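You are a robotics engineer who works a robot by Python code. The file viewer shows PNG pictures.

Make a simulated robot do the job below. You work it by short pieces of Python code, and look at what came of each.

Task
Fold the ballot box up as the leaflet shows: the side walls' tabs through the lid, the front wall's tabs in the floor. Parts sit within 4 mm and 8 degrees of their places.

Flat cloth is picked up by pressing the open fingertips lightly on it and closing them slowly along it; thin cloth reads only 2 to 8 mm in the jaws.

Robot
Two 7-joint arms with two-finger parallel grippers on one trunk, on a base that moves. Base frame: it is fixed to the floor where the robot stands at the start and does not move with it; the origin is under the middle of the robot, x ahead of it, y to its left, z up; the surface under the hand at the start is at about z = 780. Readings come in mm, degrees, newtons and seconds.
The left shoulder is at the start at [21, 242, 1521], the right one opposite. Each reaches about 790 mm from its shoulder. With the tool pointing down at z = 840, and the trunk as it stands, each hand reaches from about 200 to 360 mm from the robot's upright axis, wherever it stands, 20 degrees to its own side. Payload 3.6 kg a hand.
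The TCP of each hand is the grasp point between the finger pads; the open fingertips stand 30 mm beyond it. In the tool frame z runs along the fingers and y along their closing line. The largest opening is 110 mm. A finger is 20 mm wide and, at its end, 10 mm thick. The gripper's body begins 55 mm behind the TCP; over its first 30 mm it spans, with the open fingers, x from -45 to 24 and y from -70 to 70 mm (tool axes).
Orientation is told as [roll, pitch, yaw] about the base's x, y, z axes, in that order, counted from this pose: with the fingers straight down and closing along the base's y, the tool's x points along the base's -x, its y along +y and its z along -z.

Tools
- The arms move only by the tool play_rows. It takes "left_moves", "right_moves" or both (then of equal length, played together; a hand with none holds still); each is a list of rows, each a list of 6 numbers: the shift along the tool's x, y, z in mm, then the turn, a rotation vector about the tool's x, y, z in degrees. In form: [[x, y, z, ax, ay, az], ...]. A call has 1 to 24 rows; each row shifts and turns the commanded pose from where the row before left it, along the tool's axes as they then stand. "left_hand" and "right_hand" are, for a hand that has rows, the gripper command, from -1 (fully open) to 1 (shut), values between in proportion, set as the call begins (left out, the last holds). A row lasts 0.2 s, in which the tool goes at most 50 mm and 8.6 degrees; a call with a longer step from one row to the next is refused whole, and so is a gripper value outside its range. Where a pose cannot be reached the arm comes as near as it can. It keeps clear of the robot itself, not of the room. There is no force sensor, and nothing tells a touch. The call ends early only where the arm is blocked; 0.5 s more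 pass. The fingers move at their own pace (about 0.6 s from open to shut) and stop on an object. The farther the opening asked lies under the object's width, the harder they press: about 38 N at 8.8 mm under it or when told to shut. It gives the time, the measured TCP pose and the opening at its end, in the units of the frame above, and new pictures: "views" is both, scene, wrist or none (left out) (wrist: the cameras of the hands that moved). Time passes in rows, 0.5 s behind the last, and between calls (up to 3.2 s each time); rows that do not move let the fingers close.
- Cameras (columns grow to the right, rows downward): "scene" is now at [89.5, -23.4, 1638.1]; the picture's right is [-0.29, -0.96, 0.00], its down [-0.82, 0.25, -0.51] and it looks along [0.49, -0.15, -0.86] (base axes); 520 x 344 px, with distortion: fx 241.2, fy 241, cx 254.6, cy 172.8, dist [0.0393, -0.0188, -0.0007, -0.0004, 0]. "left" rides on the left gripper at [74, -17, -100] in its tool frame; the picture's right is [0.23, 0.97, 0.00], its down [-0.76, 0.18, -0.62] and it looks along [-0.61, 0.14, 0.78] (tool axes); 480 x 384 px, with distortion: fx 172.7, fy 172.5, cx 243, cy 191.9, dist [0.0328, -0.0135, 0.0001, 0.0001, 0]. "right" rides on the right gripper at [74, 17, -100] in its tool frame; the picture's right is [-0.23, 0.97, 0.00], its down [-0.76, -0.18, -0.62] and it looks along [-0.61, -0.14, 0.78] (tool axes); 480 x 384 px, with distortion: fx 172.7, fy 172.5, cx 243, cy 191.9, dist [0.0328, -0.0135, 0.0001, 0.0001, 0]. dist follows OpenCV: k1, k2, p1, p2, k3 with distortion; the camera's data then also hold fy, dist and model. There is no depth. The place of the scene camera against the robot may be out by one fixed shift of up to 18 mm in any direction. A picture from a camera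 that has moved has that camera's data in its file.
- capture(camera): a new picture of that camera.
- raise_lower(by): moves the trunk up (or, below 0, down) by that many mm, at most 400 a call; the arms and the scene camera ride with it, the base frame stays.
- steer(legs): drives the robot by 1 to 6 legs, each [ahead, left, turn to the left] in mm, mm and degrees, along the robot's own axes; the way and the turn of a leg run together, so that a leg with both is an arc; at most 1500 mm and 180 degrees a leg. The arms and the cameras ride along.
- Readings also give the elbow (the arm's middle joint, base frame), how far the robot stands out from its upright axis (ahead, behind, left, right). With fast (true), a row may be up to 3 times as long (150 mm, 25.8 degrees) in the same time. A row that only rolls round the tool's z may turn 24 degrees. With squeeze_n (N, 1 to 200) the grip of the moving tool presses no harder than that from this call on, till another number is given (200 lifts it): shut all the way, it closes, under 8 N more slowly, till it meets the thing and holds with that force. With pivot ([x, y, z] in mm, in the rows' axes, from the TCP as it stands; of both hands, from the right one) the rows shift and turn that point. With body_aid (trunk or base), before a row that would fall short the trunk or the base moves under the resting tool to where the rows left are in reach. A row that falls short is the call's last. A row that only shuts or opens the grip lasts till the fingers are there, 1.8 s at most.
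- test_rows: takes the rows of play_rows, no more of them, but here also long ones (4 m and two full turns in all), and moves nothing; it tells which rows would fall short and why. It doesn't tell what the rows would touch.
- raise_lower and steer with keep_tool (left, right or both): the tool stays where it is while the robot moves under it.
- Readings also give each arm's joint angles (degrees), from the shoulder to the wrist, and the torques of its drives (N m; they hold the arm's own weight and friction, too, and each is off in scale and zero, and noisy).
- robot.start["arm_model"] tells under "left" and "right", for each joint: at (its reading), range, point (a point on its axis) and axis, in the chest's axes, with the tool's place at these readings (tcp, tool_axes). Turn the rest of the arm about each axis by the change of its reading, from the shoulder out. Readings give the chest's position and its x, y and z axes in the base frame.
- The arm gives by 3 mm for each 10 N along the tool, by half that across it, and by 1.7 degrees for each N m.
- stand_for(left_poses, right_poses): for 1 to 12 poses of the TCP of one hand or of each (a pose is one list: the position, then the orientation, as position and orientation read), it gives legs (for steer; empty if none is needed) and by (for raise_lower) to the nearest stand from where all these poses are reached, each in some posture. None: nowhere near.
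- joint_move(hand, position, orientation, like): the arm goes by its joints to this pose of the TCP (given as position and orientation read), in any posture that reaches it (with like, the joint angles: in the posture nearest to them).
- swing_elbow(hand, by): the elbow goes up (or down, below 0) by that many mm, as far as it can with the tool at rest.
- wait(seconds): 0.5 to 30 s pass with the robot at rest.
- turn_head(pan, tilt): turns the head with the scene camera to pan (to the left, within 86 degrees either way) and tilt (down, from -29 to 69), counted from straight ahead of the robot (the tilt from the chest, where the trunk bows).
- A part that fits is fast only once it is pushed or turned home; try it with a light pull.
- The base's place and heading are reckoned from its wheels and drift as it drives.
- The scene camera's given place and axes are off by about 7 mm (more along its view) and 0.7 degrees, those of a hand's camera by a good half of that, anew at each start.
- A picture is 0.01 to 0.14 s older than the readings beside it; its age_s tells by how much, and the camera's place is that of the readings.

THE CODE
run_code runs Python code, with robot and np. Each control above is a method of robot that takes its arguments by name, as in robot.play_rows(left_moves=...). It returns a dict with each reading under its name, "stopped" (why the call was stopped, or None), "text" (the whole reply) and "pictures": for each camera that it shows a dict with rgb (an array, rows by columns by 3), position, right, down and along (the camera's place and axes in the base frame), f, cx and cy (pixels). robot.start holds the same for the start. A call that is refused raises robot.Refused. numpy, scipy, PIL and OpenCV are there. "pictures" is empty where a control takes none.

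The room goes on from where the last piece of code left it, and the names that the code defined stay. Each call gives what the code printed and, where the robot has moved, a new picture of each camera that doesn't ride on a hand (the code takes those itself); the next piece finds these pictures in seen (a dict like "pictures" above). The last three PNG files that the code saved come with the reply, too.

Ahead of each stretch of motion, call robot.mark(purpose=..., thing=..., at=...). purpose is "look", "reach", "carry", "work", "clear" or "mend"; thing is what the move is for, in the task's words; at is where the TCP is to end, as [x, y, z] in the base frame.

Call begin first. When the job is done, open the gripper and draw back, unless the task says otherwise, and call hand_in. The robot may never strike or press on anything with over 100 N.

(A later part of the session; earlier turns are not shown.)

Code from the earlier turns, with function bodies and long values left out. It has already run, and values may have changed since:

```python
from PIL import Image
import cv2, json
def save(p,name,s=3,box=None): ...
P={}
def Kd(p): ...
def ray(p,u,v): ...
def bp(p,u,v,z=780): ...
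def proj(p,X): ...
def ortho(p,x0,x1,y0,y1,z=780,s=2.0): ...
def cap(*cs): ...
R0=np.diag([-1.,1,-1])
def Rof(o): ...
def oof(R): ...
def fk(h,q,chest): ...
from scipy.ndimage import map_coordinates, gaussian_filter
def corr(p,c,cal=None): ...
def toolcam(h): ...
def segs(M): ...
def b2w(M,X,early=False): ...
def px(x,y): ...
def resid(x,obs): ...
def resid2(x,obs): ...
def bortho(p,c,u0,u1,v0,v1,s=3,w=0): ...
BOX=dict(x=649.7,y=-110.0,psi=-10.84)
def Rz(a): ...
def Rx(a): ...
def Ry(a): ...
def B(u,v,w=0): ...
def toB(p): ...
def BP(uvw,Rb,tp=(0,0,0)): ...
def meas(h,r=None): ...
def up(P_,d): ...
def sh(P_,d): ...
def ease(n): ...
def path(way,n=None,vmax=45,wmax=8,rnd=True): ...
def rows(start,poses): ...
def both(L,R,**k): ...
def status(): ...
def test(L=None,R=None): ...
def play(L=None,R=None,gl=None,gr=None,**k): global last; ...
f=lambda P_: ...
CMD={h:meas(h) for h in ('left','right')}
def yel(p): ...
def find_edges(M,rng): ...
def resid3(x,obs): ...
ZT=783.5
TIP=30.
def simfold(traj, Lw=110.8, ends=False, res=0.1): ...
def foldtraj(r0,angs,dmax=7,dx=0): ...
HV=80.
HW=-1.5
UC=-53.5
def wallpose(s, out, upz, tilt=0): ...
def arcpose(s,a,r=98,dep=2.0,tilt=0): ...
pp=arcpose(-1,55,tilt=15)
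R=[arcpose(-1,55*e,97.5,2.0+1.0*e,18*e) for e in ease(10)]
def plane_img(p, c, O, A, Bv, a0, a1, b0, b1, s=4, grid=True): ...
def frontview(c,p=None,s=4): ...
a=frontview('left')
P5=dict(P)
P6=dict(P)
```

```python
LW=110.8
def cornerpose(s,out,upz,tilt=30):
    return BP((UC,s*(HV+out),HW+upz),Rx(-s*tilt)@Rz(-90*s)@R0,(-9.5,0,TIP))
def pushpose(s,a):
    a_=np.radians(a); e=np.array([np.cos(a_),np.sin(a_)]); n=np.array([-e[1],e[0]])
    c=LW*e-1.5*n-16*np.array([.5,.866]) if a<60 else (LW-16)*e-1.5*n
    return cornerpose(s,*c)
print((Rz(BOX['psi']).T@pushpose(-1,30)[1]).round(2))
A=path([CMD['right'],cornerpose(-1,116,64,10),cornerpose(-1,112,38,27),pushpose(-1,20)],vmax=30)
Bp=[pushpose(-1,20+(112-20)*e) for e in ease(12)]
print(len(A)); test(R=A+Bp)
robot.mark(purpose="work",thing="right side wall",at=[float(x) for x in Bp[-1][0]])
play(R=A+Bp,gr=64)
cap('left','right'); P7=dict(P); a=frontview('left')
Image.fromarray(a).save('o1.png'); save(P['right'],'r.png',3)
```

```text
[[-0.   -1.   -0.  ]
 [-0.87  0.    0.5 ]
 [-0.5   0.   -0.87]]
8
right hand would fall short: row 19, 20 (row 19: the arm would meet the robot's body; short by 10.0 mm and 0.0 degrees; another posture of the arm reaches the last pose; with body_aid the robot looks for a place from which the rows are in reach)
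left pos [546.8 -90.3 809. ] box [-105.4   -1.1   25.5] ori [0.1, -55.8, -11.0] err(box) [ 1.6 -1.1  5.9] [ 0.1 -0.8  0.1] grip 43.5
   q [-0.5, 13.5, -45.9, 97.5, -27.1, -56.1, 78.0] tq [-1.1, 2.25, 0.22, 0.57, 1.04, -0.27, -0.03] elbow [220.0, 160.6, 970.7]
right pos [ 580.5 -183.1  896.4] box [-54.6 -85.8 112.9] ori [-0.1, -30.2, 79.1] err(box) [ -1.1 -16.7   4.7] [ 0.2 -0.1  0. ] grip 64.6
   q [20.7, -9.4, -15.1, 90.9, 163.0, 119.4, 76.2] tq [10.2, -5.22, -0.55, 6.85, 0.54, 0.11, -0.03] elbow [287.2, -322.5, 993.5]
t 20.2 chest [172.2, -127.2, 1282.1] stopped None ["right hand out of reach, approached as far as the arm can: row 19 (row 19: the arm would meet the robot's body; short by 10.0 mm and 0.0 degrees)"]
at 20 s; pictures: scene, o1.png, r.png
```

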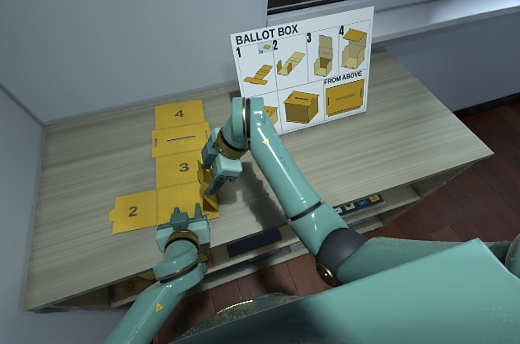

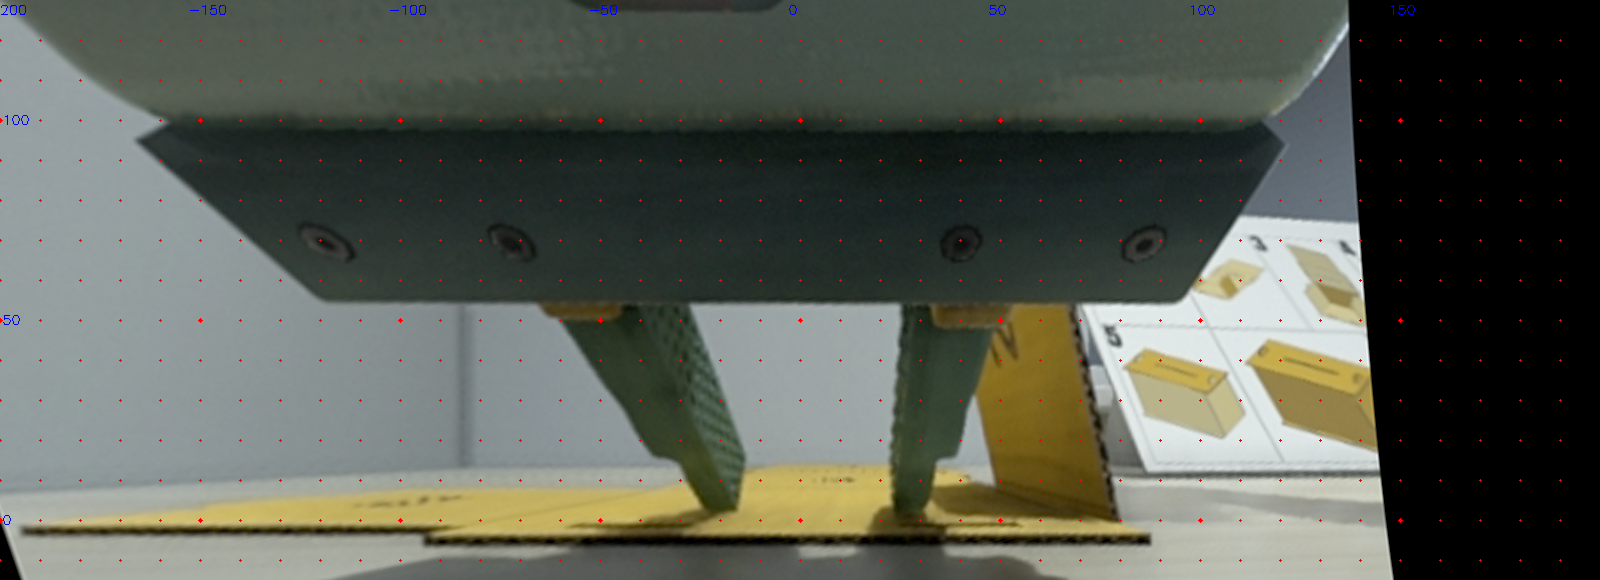

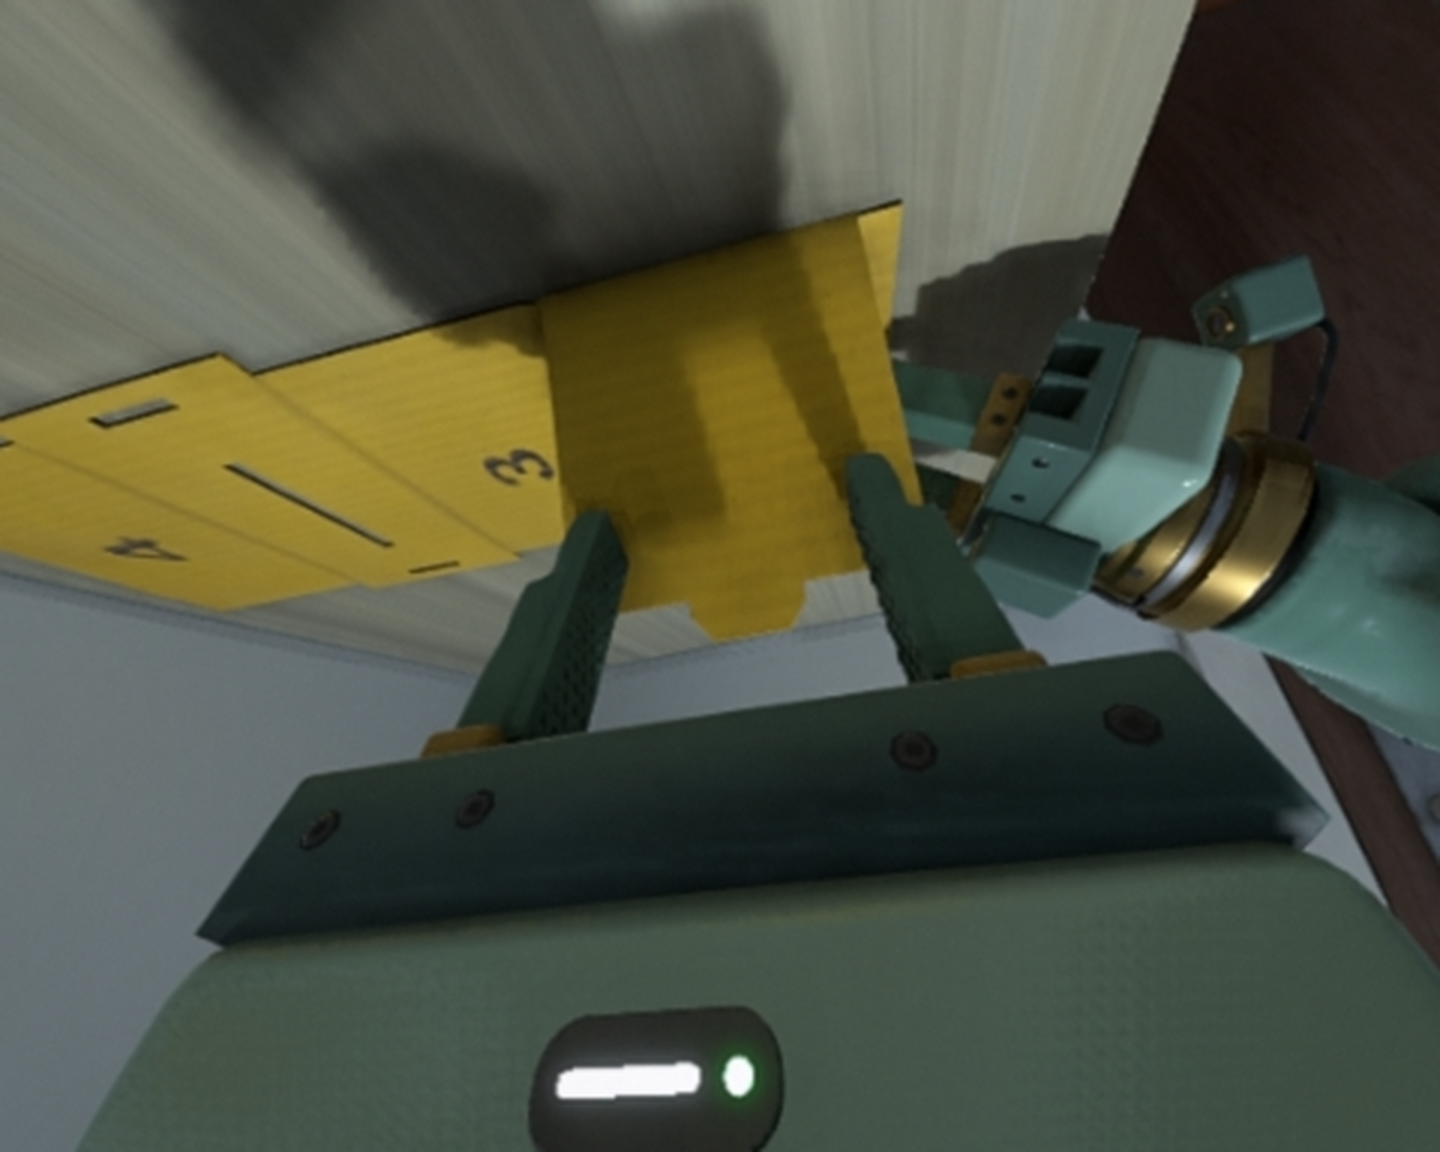

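```python
CMD['right']=meas('right')
def pushpose(s,a,tilt=30,r=None):
    a_=np.radians(a); e=np.array([np.cos(a_),np.sin(a_)]); n=np.array([-e[1],e[0]])
    c=LW*e-1.5*n-16*np.array([np.sin(np.radians(tilt)),np.cos(np.radians(tilt))]) if a<90-tilt else (r or LW-16)*e-1.5*n
    return cornerpose(s,*c,tilt)
def corner(h,s):
    p,R=meas(h); c=toB(p+R@[-9.5,0,TIP]); o=s*c[1]-HV; w=c[2]-HW
    r=np.hypot(o,w); return np.degrees(np.arctan2(w,o)+np.arcsin(1.5/r)),r
print(corner('right',-1))
for tl in (25,20,15,10,5,0):
    print(tl,end=' '); test(R=[pushpose(-1,101+(124-101)*e,30+(tl-30)*e) for e in ease(6)])
```

```text
(np.float64(101.5350545594091), np.float64(94.8784556844727))
25 every row is in reach
20 every row is in reach
15 every row is in reach
10 every row is in reach
5 every row is in reach
0 every row is in reach
at 20 s; pictures: scene
```

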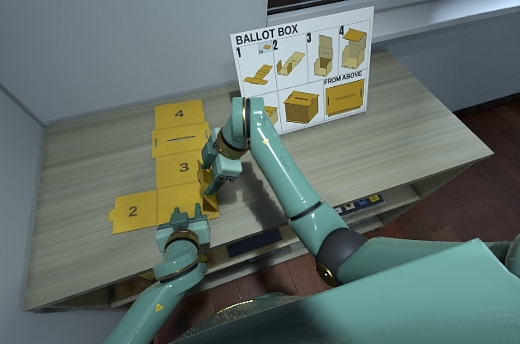

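```python
def strip_angle(c,s,guess,p=None,r0=10,r1=52,show=None):
    # angle of a side wall's dark front edge, against the floor's front edge
    p=p or P[c]; q=corr(p,c); G=p['rgb'].astype(float)[...,:2].mean(2)
    def line(u,O,e,n,rs,half):
        ts=np.arange(-half,half+.01,.1); out=[]
        for r_ in rs:
            Y=O+r_*e+ts[:,None]*n
            uv=proj(q,np.c_[np.full(len(ts),u),Y]@Rz(BOX['psi']).T+[BOX['x'],BOX['y'],ZT])
            out.append(map_coordinates(G,uv.T[::-1],order=3,mode='nearest'))
        out=gaussian_filter(np.array(out),(3,2)); T=[]
        for pr in out:
            k=pr.argmin(); lo=pr[k]; th=lo+.5*(min(pr[:k+1].max(),pr[k:].max())-lo)
            i=k; j=k
            while i>0 and pr[i]<th: i-=1
            while j<len(pr)-1 and pr[j]<th: j+=1
            T.append((ts[i]+ts[j])/2)
        T=np.array(T); sel=slice(3,-3); k=np.polyfit(rs[sel],T[sel],1); return k,np.std(T[sel]-np.polyval(k,rs[sel]))
    a=guess; O=np.array([s*HV,HW])
    for it in range(3):
        e=np.array([s*np.cos(np.radians(a)),np.sin(np.radians(a))]); n=np.array([-s*e[1],s*e[0]*s*s])*1.0
        n=np.array([-s*np.sin(np.radians(a)),np.cos(np.radians(a))])
        k,sd=line(-106.6,O,e,n,np.arange(r0,r1,.7),8 if it==0 else 4.5); a+=np.degrees(np.arctan(k[0])); O=O+k[1]*n
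    kf,sf=line(-121,np.array([0,HW]),np.array([1.,0]),np.array([0,1.]),np.r_[np.arange(-76,-58,.7),np.arange(58,76,.7)],4)
    return round(a,2),O.round(1),round(sd,2),'floor roll',round(np.degrees(kf[0]),2),round(kf[1],1),round(sf,2)
print(strip_angle('left',-1,101,P7['left']),strip_angle('left',-1,53,P5['left']),strip_angle('left',-1,24,P6['left']))
R=[pushpose(-1,101.5+(114-101.5)*e,30+(18-30)*e) for e in ease(4)]
robot.mark(purpose="work",thing="right side wall",at=[float(x) for x in R[-1][0]])
play(R=R); cap('left','right'); P8=dict(P); print(corner('right',-1),strip_angle('left',-1,114,r1=50))
R=[pushpose(-1,114+(76-114)*e,18) for e in ease(5)]
play(R=R); cap('left','right'); P9=dict(P); print(corner('right',-1),strip_angle('left',-1,86))
Image.fromarray(np.vstack([frontview('left',P8['left']),frontview('left')])).save('o1.png'); save(P['right'],'r.png',3)
```

```text
(np.float64(102.19), array([-79.6,  -1.6]), np.float64(0.1), 'floor roll', np.float64(-0.12), np.float64(-0.9), np.float64(0.04)) (np.float64(52.23), array([-79.8,  -1.4]), np.float64(0.03), 'floor roll', np.float64(-0.14), np.float64(-0.9), np.float64(0.04)) (np.float64(23.29), array([-80.1,  -1.8]), np.float64(0.04), 'floor roll', np.float64(-0.12), np.float64(-0.9), np.float64(0.04))
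left pos [546.8 -90.3 809. ] box [-105.4   -1.1   25.5] ori [0.1, -55.8, -11.0] err(box) [ 1.6 -1.1  5.9] [ 0.1 -0.8  0.1] grip 43.5
   q [-0.5, 13.5, -46.0, 97.5, -27.1, -56.1, 78.0] tq [-0.84, 2.1, 0.07, 0.32, 1.05, -0.33, 0.0] elbow [220.0, 160.6, 970.7]
right pos [ 586.9 -158.3  894.4] box [-53.1 -60.2 110.9] ori [0.0, -17.7, 78.9] err(box) [ 0.4  0.9 -0.4] [-0.3  0.  -0.1] grip 64.6
   q [26.7, -10.6, -25.0, 84.6, 152.7, 123.4, 83.0] tq [11.76, -6.25, -0.22, 6.68, 0.32, 0.15, 0.01] elbow [317.0, -319.5, 1009.5]
t 21.4 chest [172.2, -127.1, 1282.1] stopped None []
(np.float64(114.53810287014704), np.float64(94.64408945659184)) (np.float64(113.84), array([-79.5,  -1.7]), np.float64(0.1), 'floor roll', np.float64(-0.13), np.float64(-0.8), np.float64(0.04))
left pos [546.9 -90.2 809. ] box [-105.3   -1.    25.5] ori [0.1, -55.8, -11.0] err(box) [ 1.7 -1.   5.9] [ 0.1 -0.8  0.1] grip 43.5
   q [-0.5, 13.5, -46.0, 97.5, -27.1, -56.1, 78.0] tq [-1.26, 1.94, 0.03, 0.47, 1.05, -0.34, -0.03] elbow [218.5, 160.8, 972.0]
right pos [ 574.3 -216.9  899.9] box [ -54.3 -120.2  116.4] ori [0.1, -17.9, 78.9] err(box) [-0.8  2.5  0.7] [-0.1  0.1 -0.1] grip 64.6
   q [22.7, -7.0, -18.0, 93.2, 147.6, 132.4, 70.7] tq [11.19, -3.83, -0.37, 6.31, 0.22, 0.19, 0.05] elbow [296.2, -334.1, 996.1]
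t 22.8 chest [172.3, -127.0, 1282.0] stopped None []
(np.float64(77.5535727431556), np.float64(94.83580913706894)) (np.float64(76.97), array([-79.7,  -1.5]), np.float64(0.05), 'floor roll', np.float64(-0.12), np.float64(-0.8), np.float64(0.04))
at 23 s; pictures: scene, o1.png, r.png
```

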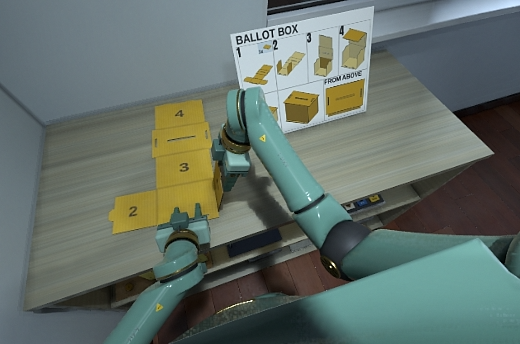

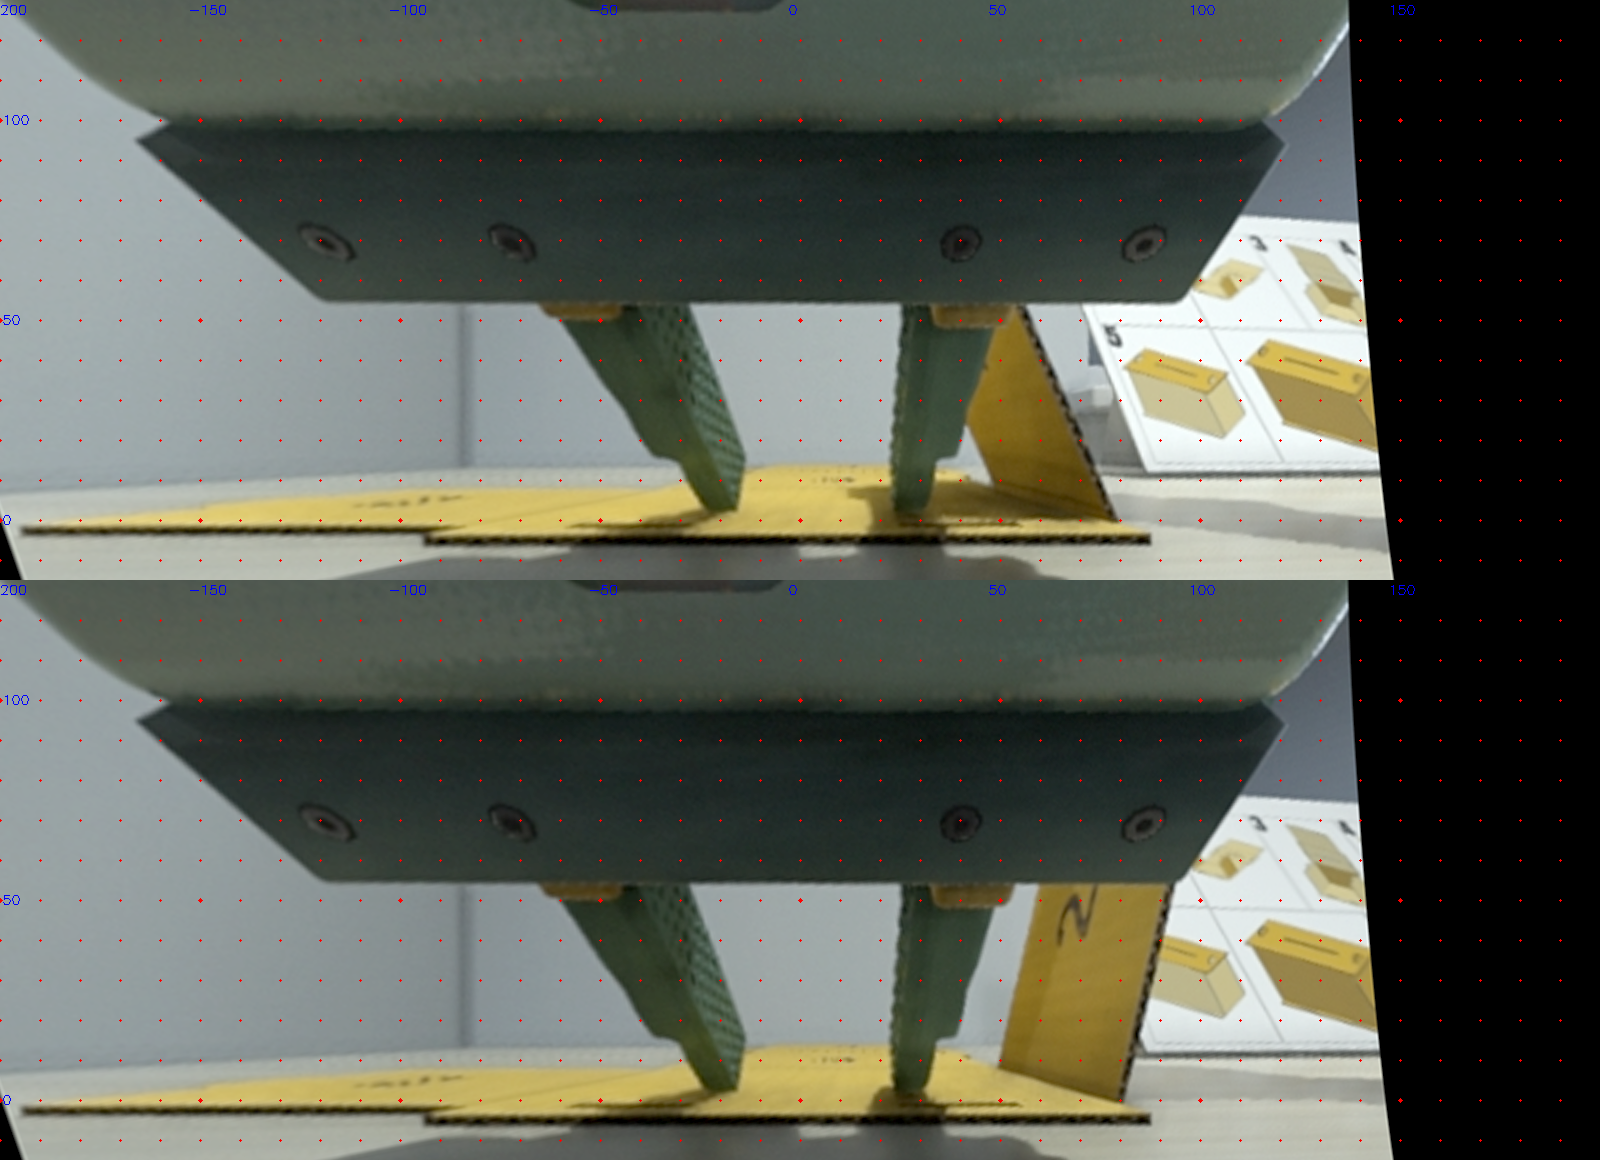

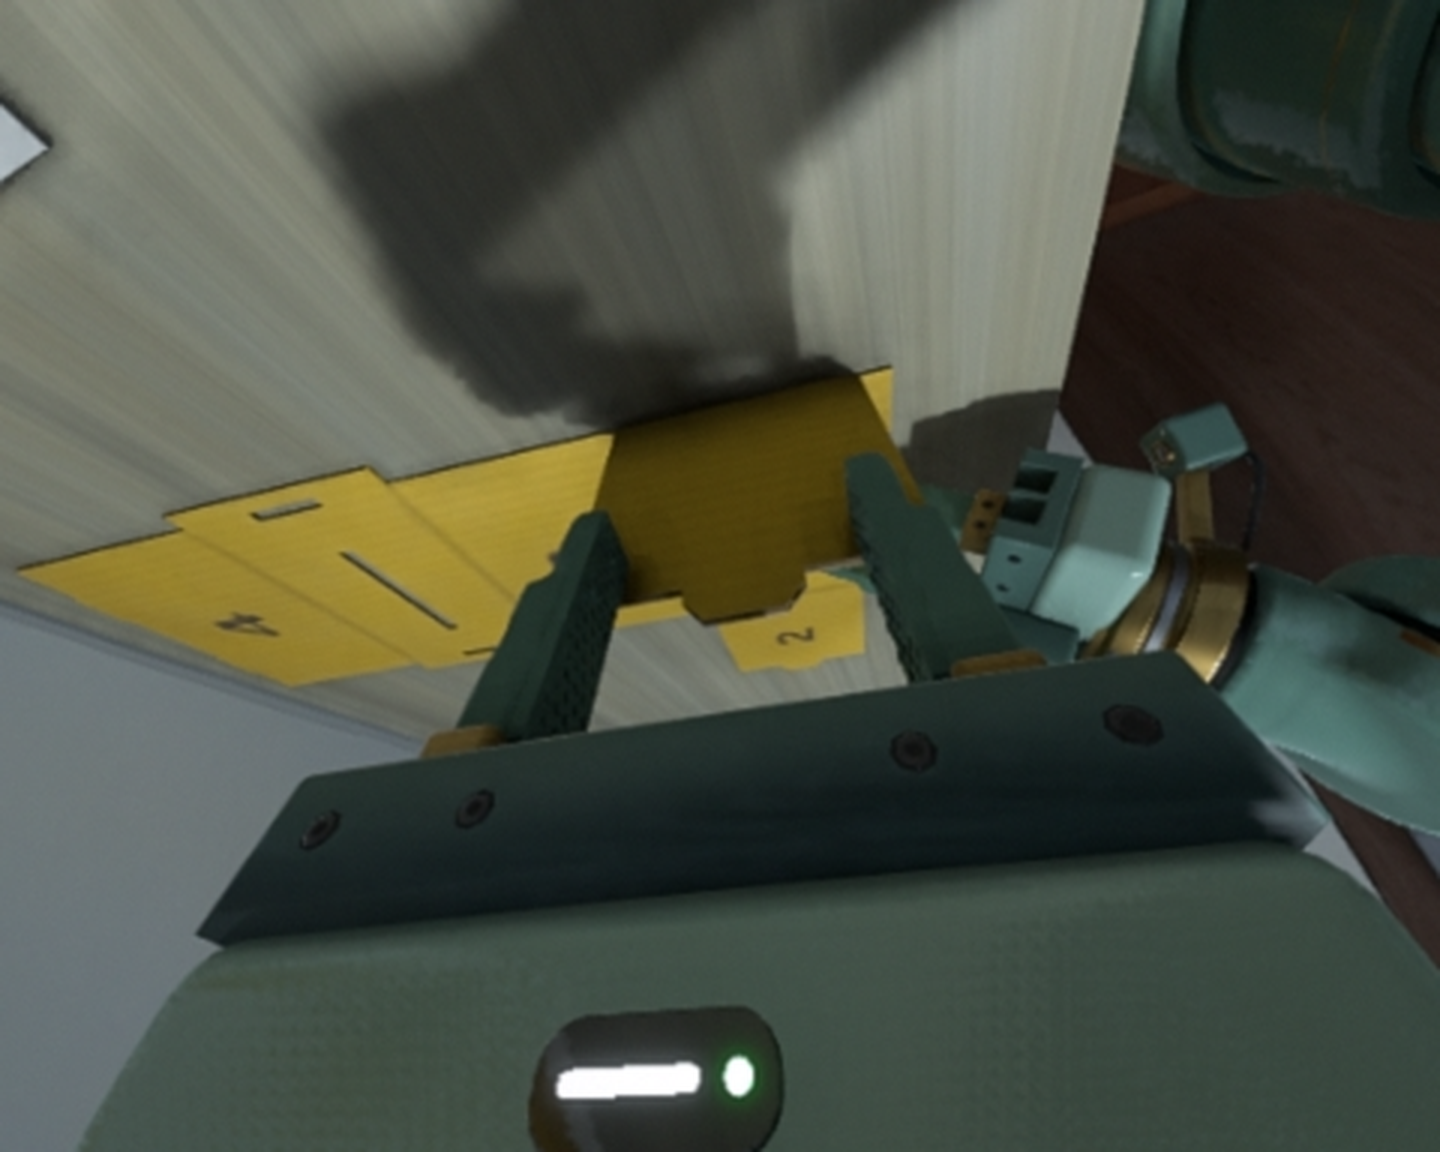

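```python
R=[pushpose(-1,76+(60-76)*e,18) for e in ease(3)]
robot.mark(purpose="work",thing="right side wall",at=[float(x) for x in R[-1][0]])
play(R=R); cap('left','right'); P10=dict(P); print(corner('right',-1),strip_angle('left',-1,70))
save(P['right'],'r.png',3)
```

```text
left pos [546.8 -90.2 809. ] box [-105.4   -1.    25.5] ori [0.1, -55.8, -11.0] err(box) [ 1.6 -1.   5.9] [ 0.1 -0.8  0.1] grip 43.5
   q [-0.5, 13.5, -46.0, 97.5, -27.1, -56.1, 78.1] tq [-1.04, 1.87, 0.23, 0.57, 1.05, -0.34, -0.02] elbow [218.1, 163.6, 971.5]
right pos [ 569.7 -246.1  886.9] box [ -53.2 -149.7  103.4] ori [0.1, -17.9, 78.9] err(box) [ 0.3  0.4 -0.7] [-0.1  0.1 -0.1] grip 64.6
   q [20.4, -6.4, -13.3, 94.1, 146.4, 132.5, 65.3] tq [11.29, -3.39, -0.59, 6.37, 0.24, 0.17, 0.04] elbow [282.8, -340.6, 990.4]
t 23.8 chest [172.2, -127.1, 1282.2] stopped None []
(np.float64(57.92821331977161), np.float64(94.50108587734917)) (np.float64(72.95), array([-79.7,  -1.4]), np.float64(0.03), 'floor roll', np.float64(-0.13), np.float64(-0.8), np.float64(0.04))
at 24 s; pictures: scene, r.png
```

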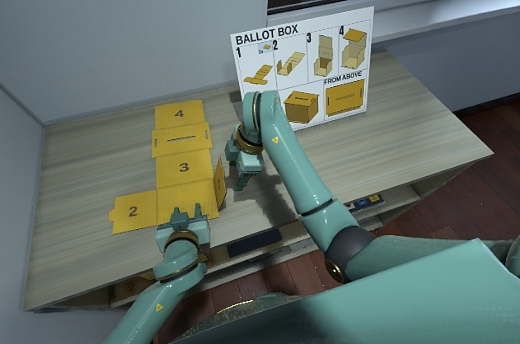

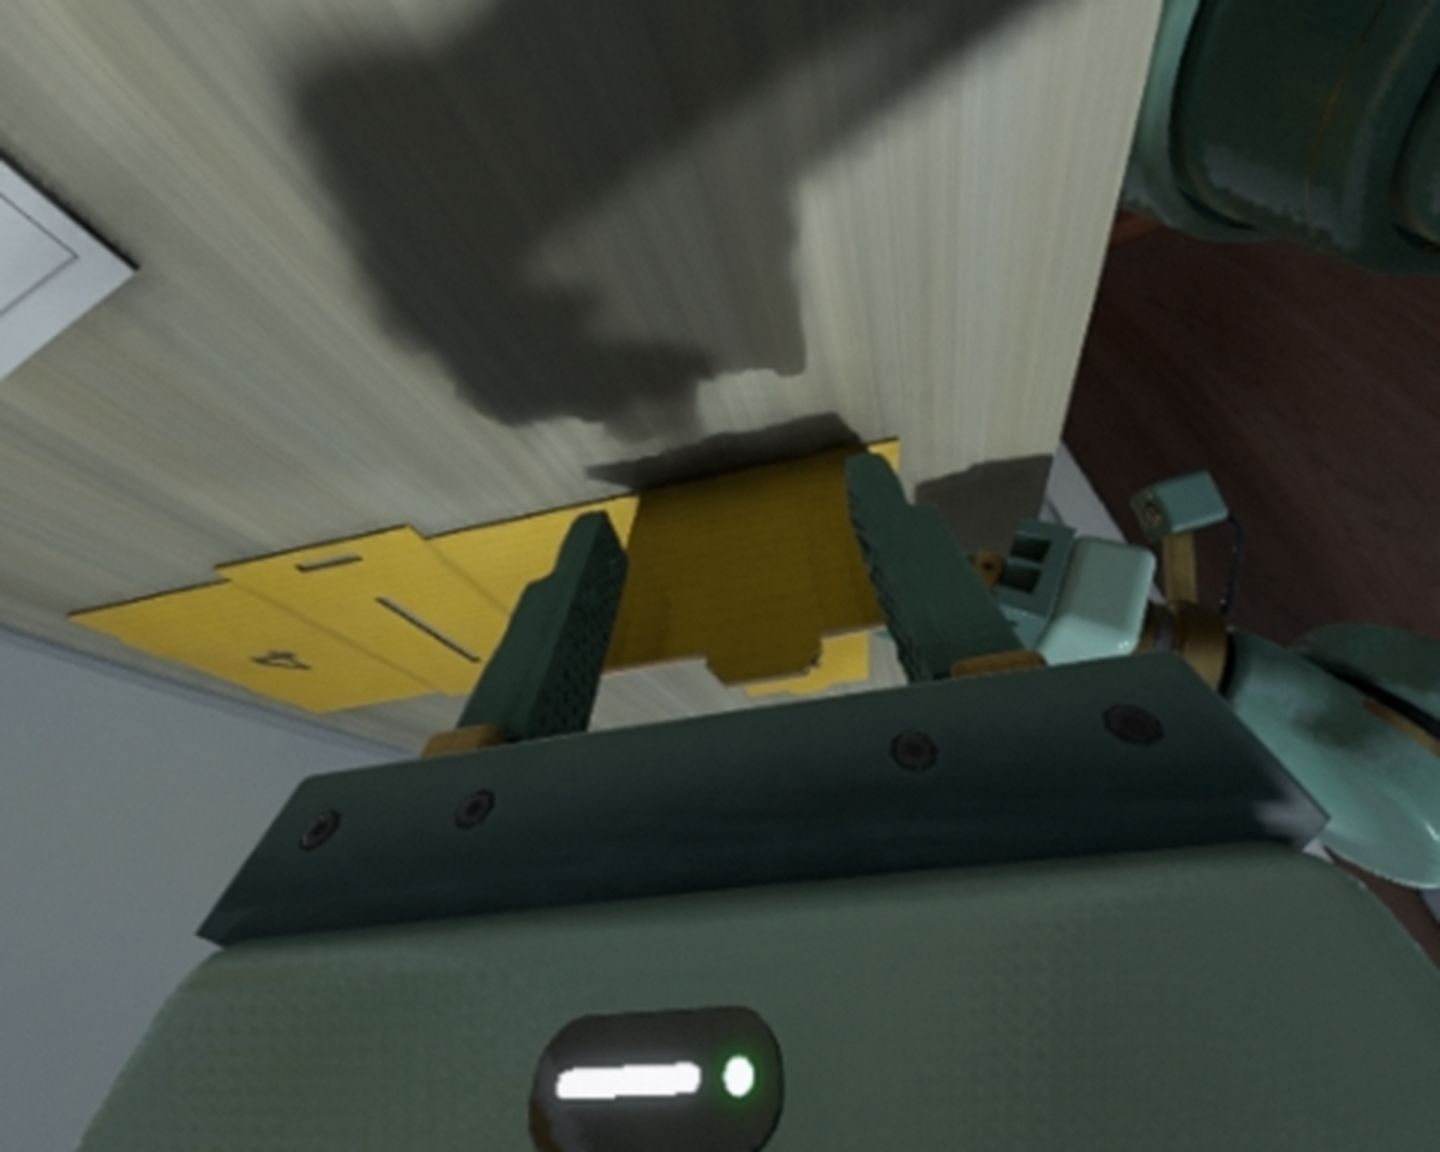

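```python
def ok(L=None,R=None):
    t=test(L,R); assert 'every row is in reach' in t and 'short' not in t
R=[pushpose(-1,64+(130-64)*e,18) for e in ease(9)]; ok(R=R)
robot.mark(purpose="work",thing="right side wall",at=[float(x) for x in R[-1][0]])
play(R=R); cap('left','right'); P11=dict(P); print(corner('right',-1),strip_angle('left',-1,130,r0=8,r1=38))
R=[pushpose(-1,130+(78-130)*e,18) for e in ease(6)]
play(R=R); cap('left','right'); P12=dict(P); print(corner('right',-1),strip_angle('left',-1,86))
Image.fromarray(np.vstack([frontview('left',P11['left']),frontview('left')])).save('o1.png'); save(P11['right'],'r.png',3)
```

```text
every row is in reach
left pos [546.8 -90.2 809. ] box [-105.4   -1.    25.5] ori [0.1, -55.8, -11.0] err(box) [ 1.6 -1.   5.9] [ 0.1 -0.8  0.1] grip 43.5
   q [-0.5, 13.5, -46.0, 97.5, -27.1, -56.1, 78.1] tq [-1.12, 2.33, 0.18, 0.69, 1.11, -0.27, -0.01] elbow [218.1, 163.6, 971.5]
right pos [ 591.  -134.9  882. ] box [-53.5 -36.5  98.5] ori [0.1, -17.8, 78.9] err(box) [-0.   2.   0.8] [-0.2  0.1 -0.1] grip 64.6
   q [28.3, -11.7, -28.0, 78.8, 157.3, 116.3, 89.2] tq [11.85, -6.92, 0.36, 6.51, 0.29, -0.08, -0.01] elbow [320.2, -308.8, 1012.5]
t 26.8 chest [172.1, -127.1, 1282.4] stopped None []
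(np.float64(130.5962224724662), np.float64(96.63064440863674)) (np.float64(129.64), array([-79.3,  -2.1]), np.float64(0.06), 'floor roll', np.float64(-0.12), np.float64(-0.8), np.float64(0.04))
left pos [546.9 -90.3 809. ] box [-105.3   -1.1   25.5] ori [0.1, -55.8, -11.0] err(box) [ 1.7 -1.1  5.9] [ 0.1 -0.8  0.1] grip 43.5
   q [-0.5, 13.5, -46.0, 97.6, -27.1, -56.1, 78.0] tq [-1.06, 2.38, -0.21, 0.67, 1.06, -0.3, 0.02] elbow [219.8, 162.8, 969.0]
right pos [ 574.2 -215.1  900. ] box [ -54.7 -118.4  116.5] ori [0.1, -17.9, 78.9] err(box) [-1.2  1.1 -0. ] [-0.1  0.1 -0.1] grip 64.6
   q [23.0, -7.1, -18.4, 92.9, 147.8, 132.2, 71.3] tq [11.55, -4.0, -0.48, 6.22, 0.26, 0.18, 0.07] elbow [296.0, -337.5, 996.7]
t 28.3 chest [172.2, -127.1, 1282.0] stopped None []
(np.float64(78.60100035471687), np.float64(94.54516342583663)) (np.float64(87.86), array([-79.7,  -1.5]), np.float64(0.06), 'floor roll', np.float64(-0.12), np.float64(-0.8), np.float64(0.04))
at 28 s; pictures: scene, o1.png, r.png
```

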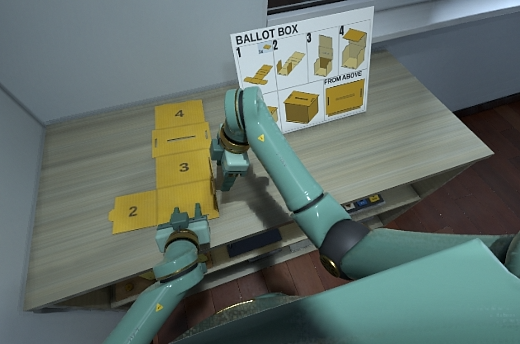

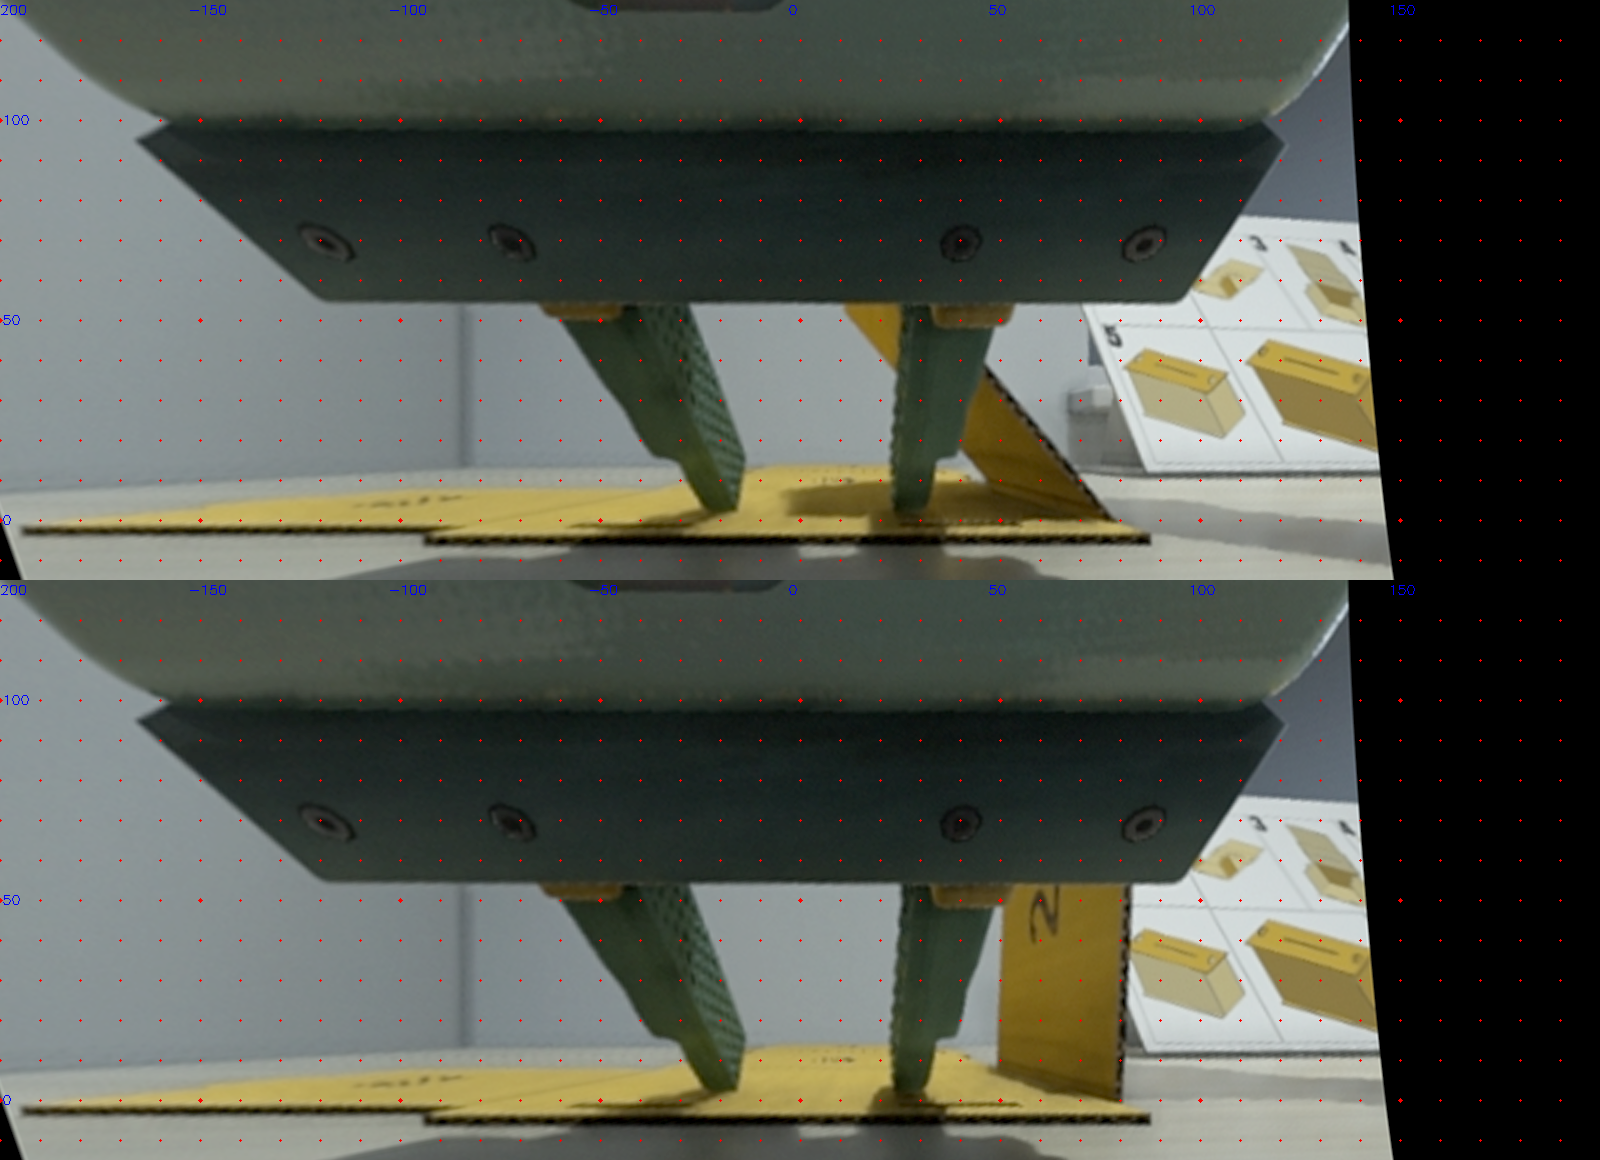

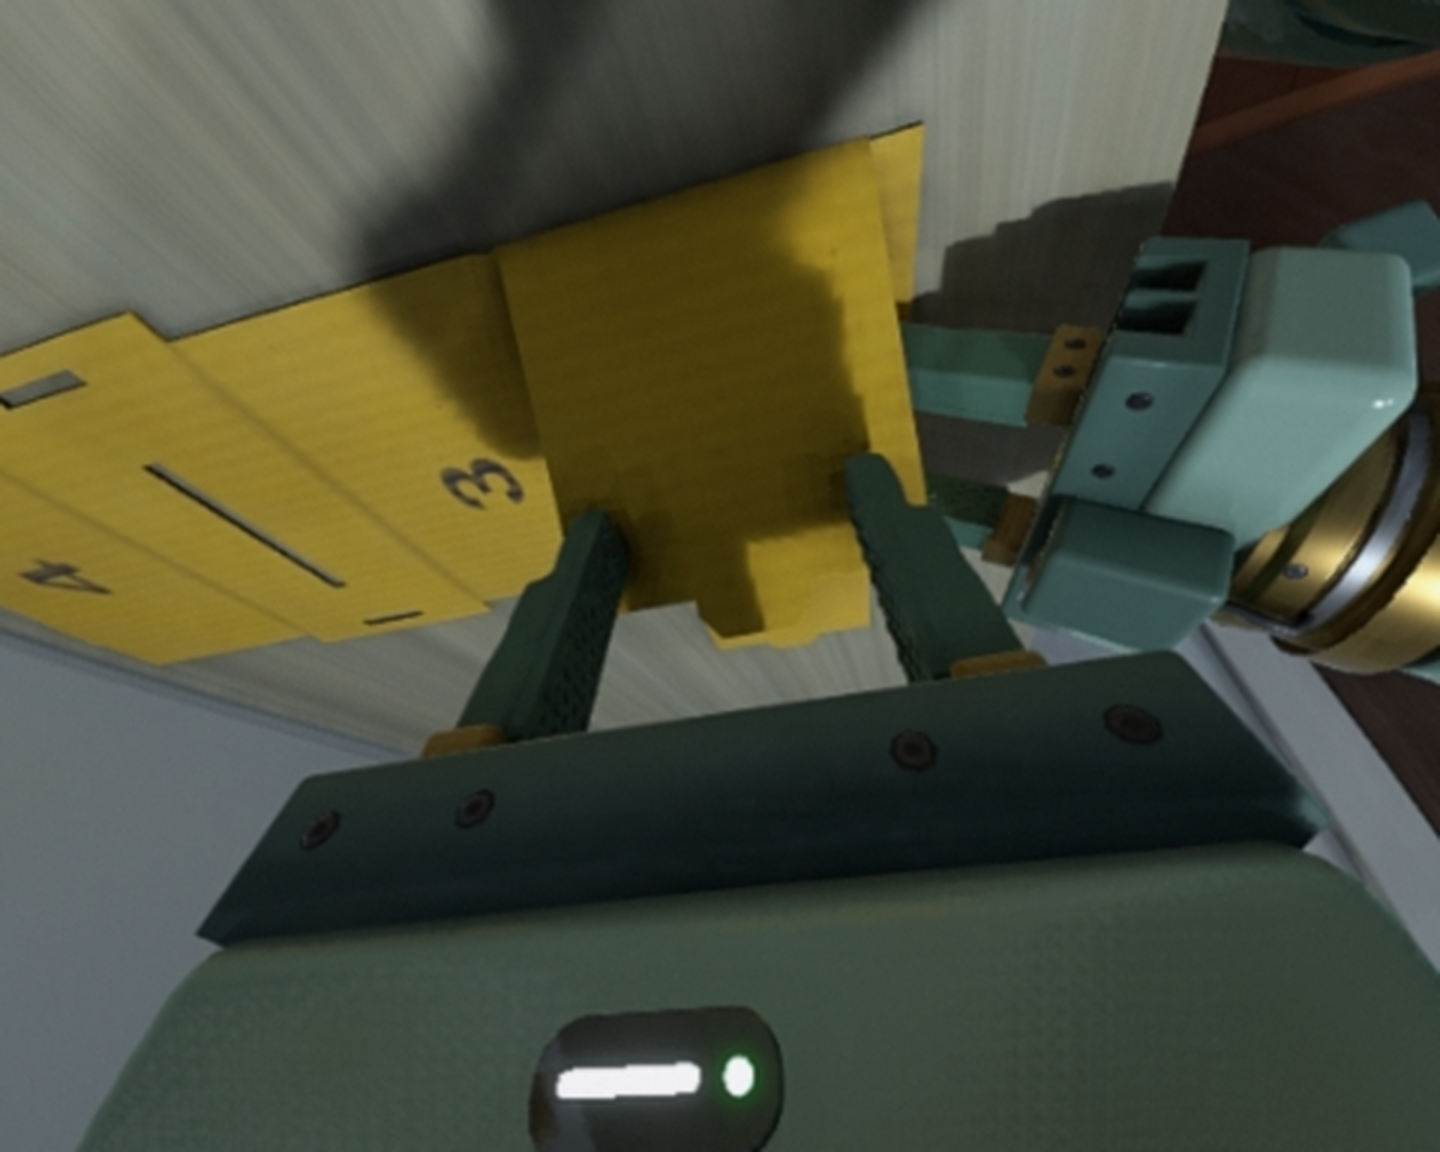

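```python
ims=[plane_img(pp['right'],'right',(0,0,0),(1,0,0),(0,1,0),100,235,-100,-60,10) for pp in (P7,P9,P11,P6)]
Image.fromarray(np.vstack(ims)).save('o1.png')
ims=[plane_img(pp['right'],'right',(0,0,0),(1,0,0),(0,1,0),100,350,-100,100,4) for pp in (P9,P11)]
Image.fromarray(np.vstack(ims)).save('o2.png')
```

```text
at 28 s; pictures: o1.png, o2.png
```

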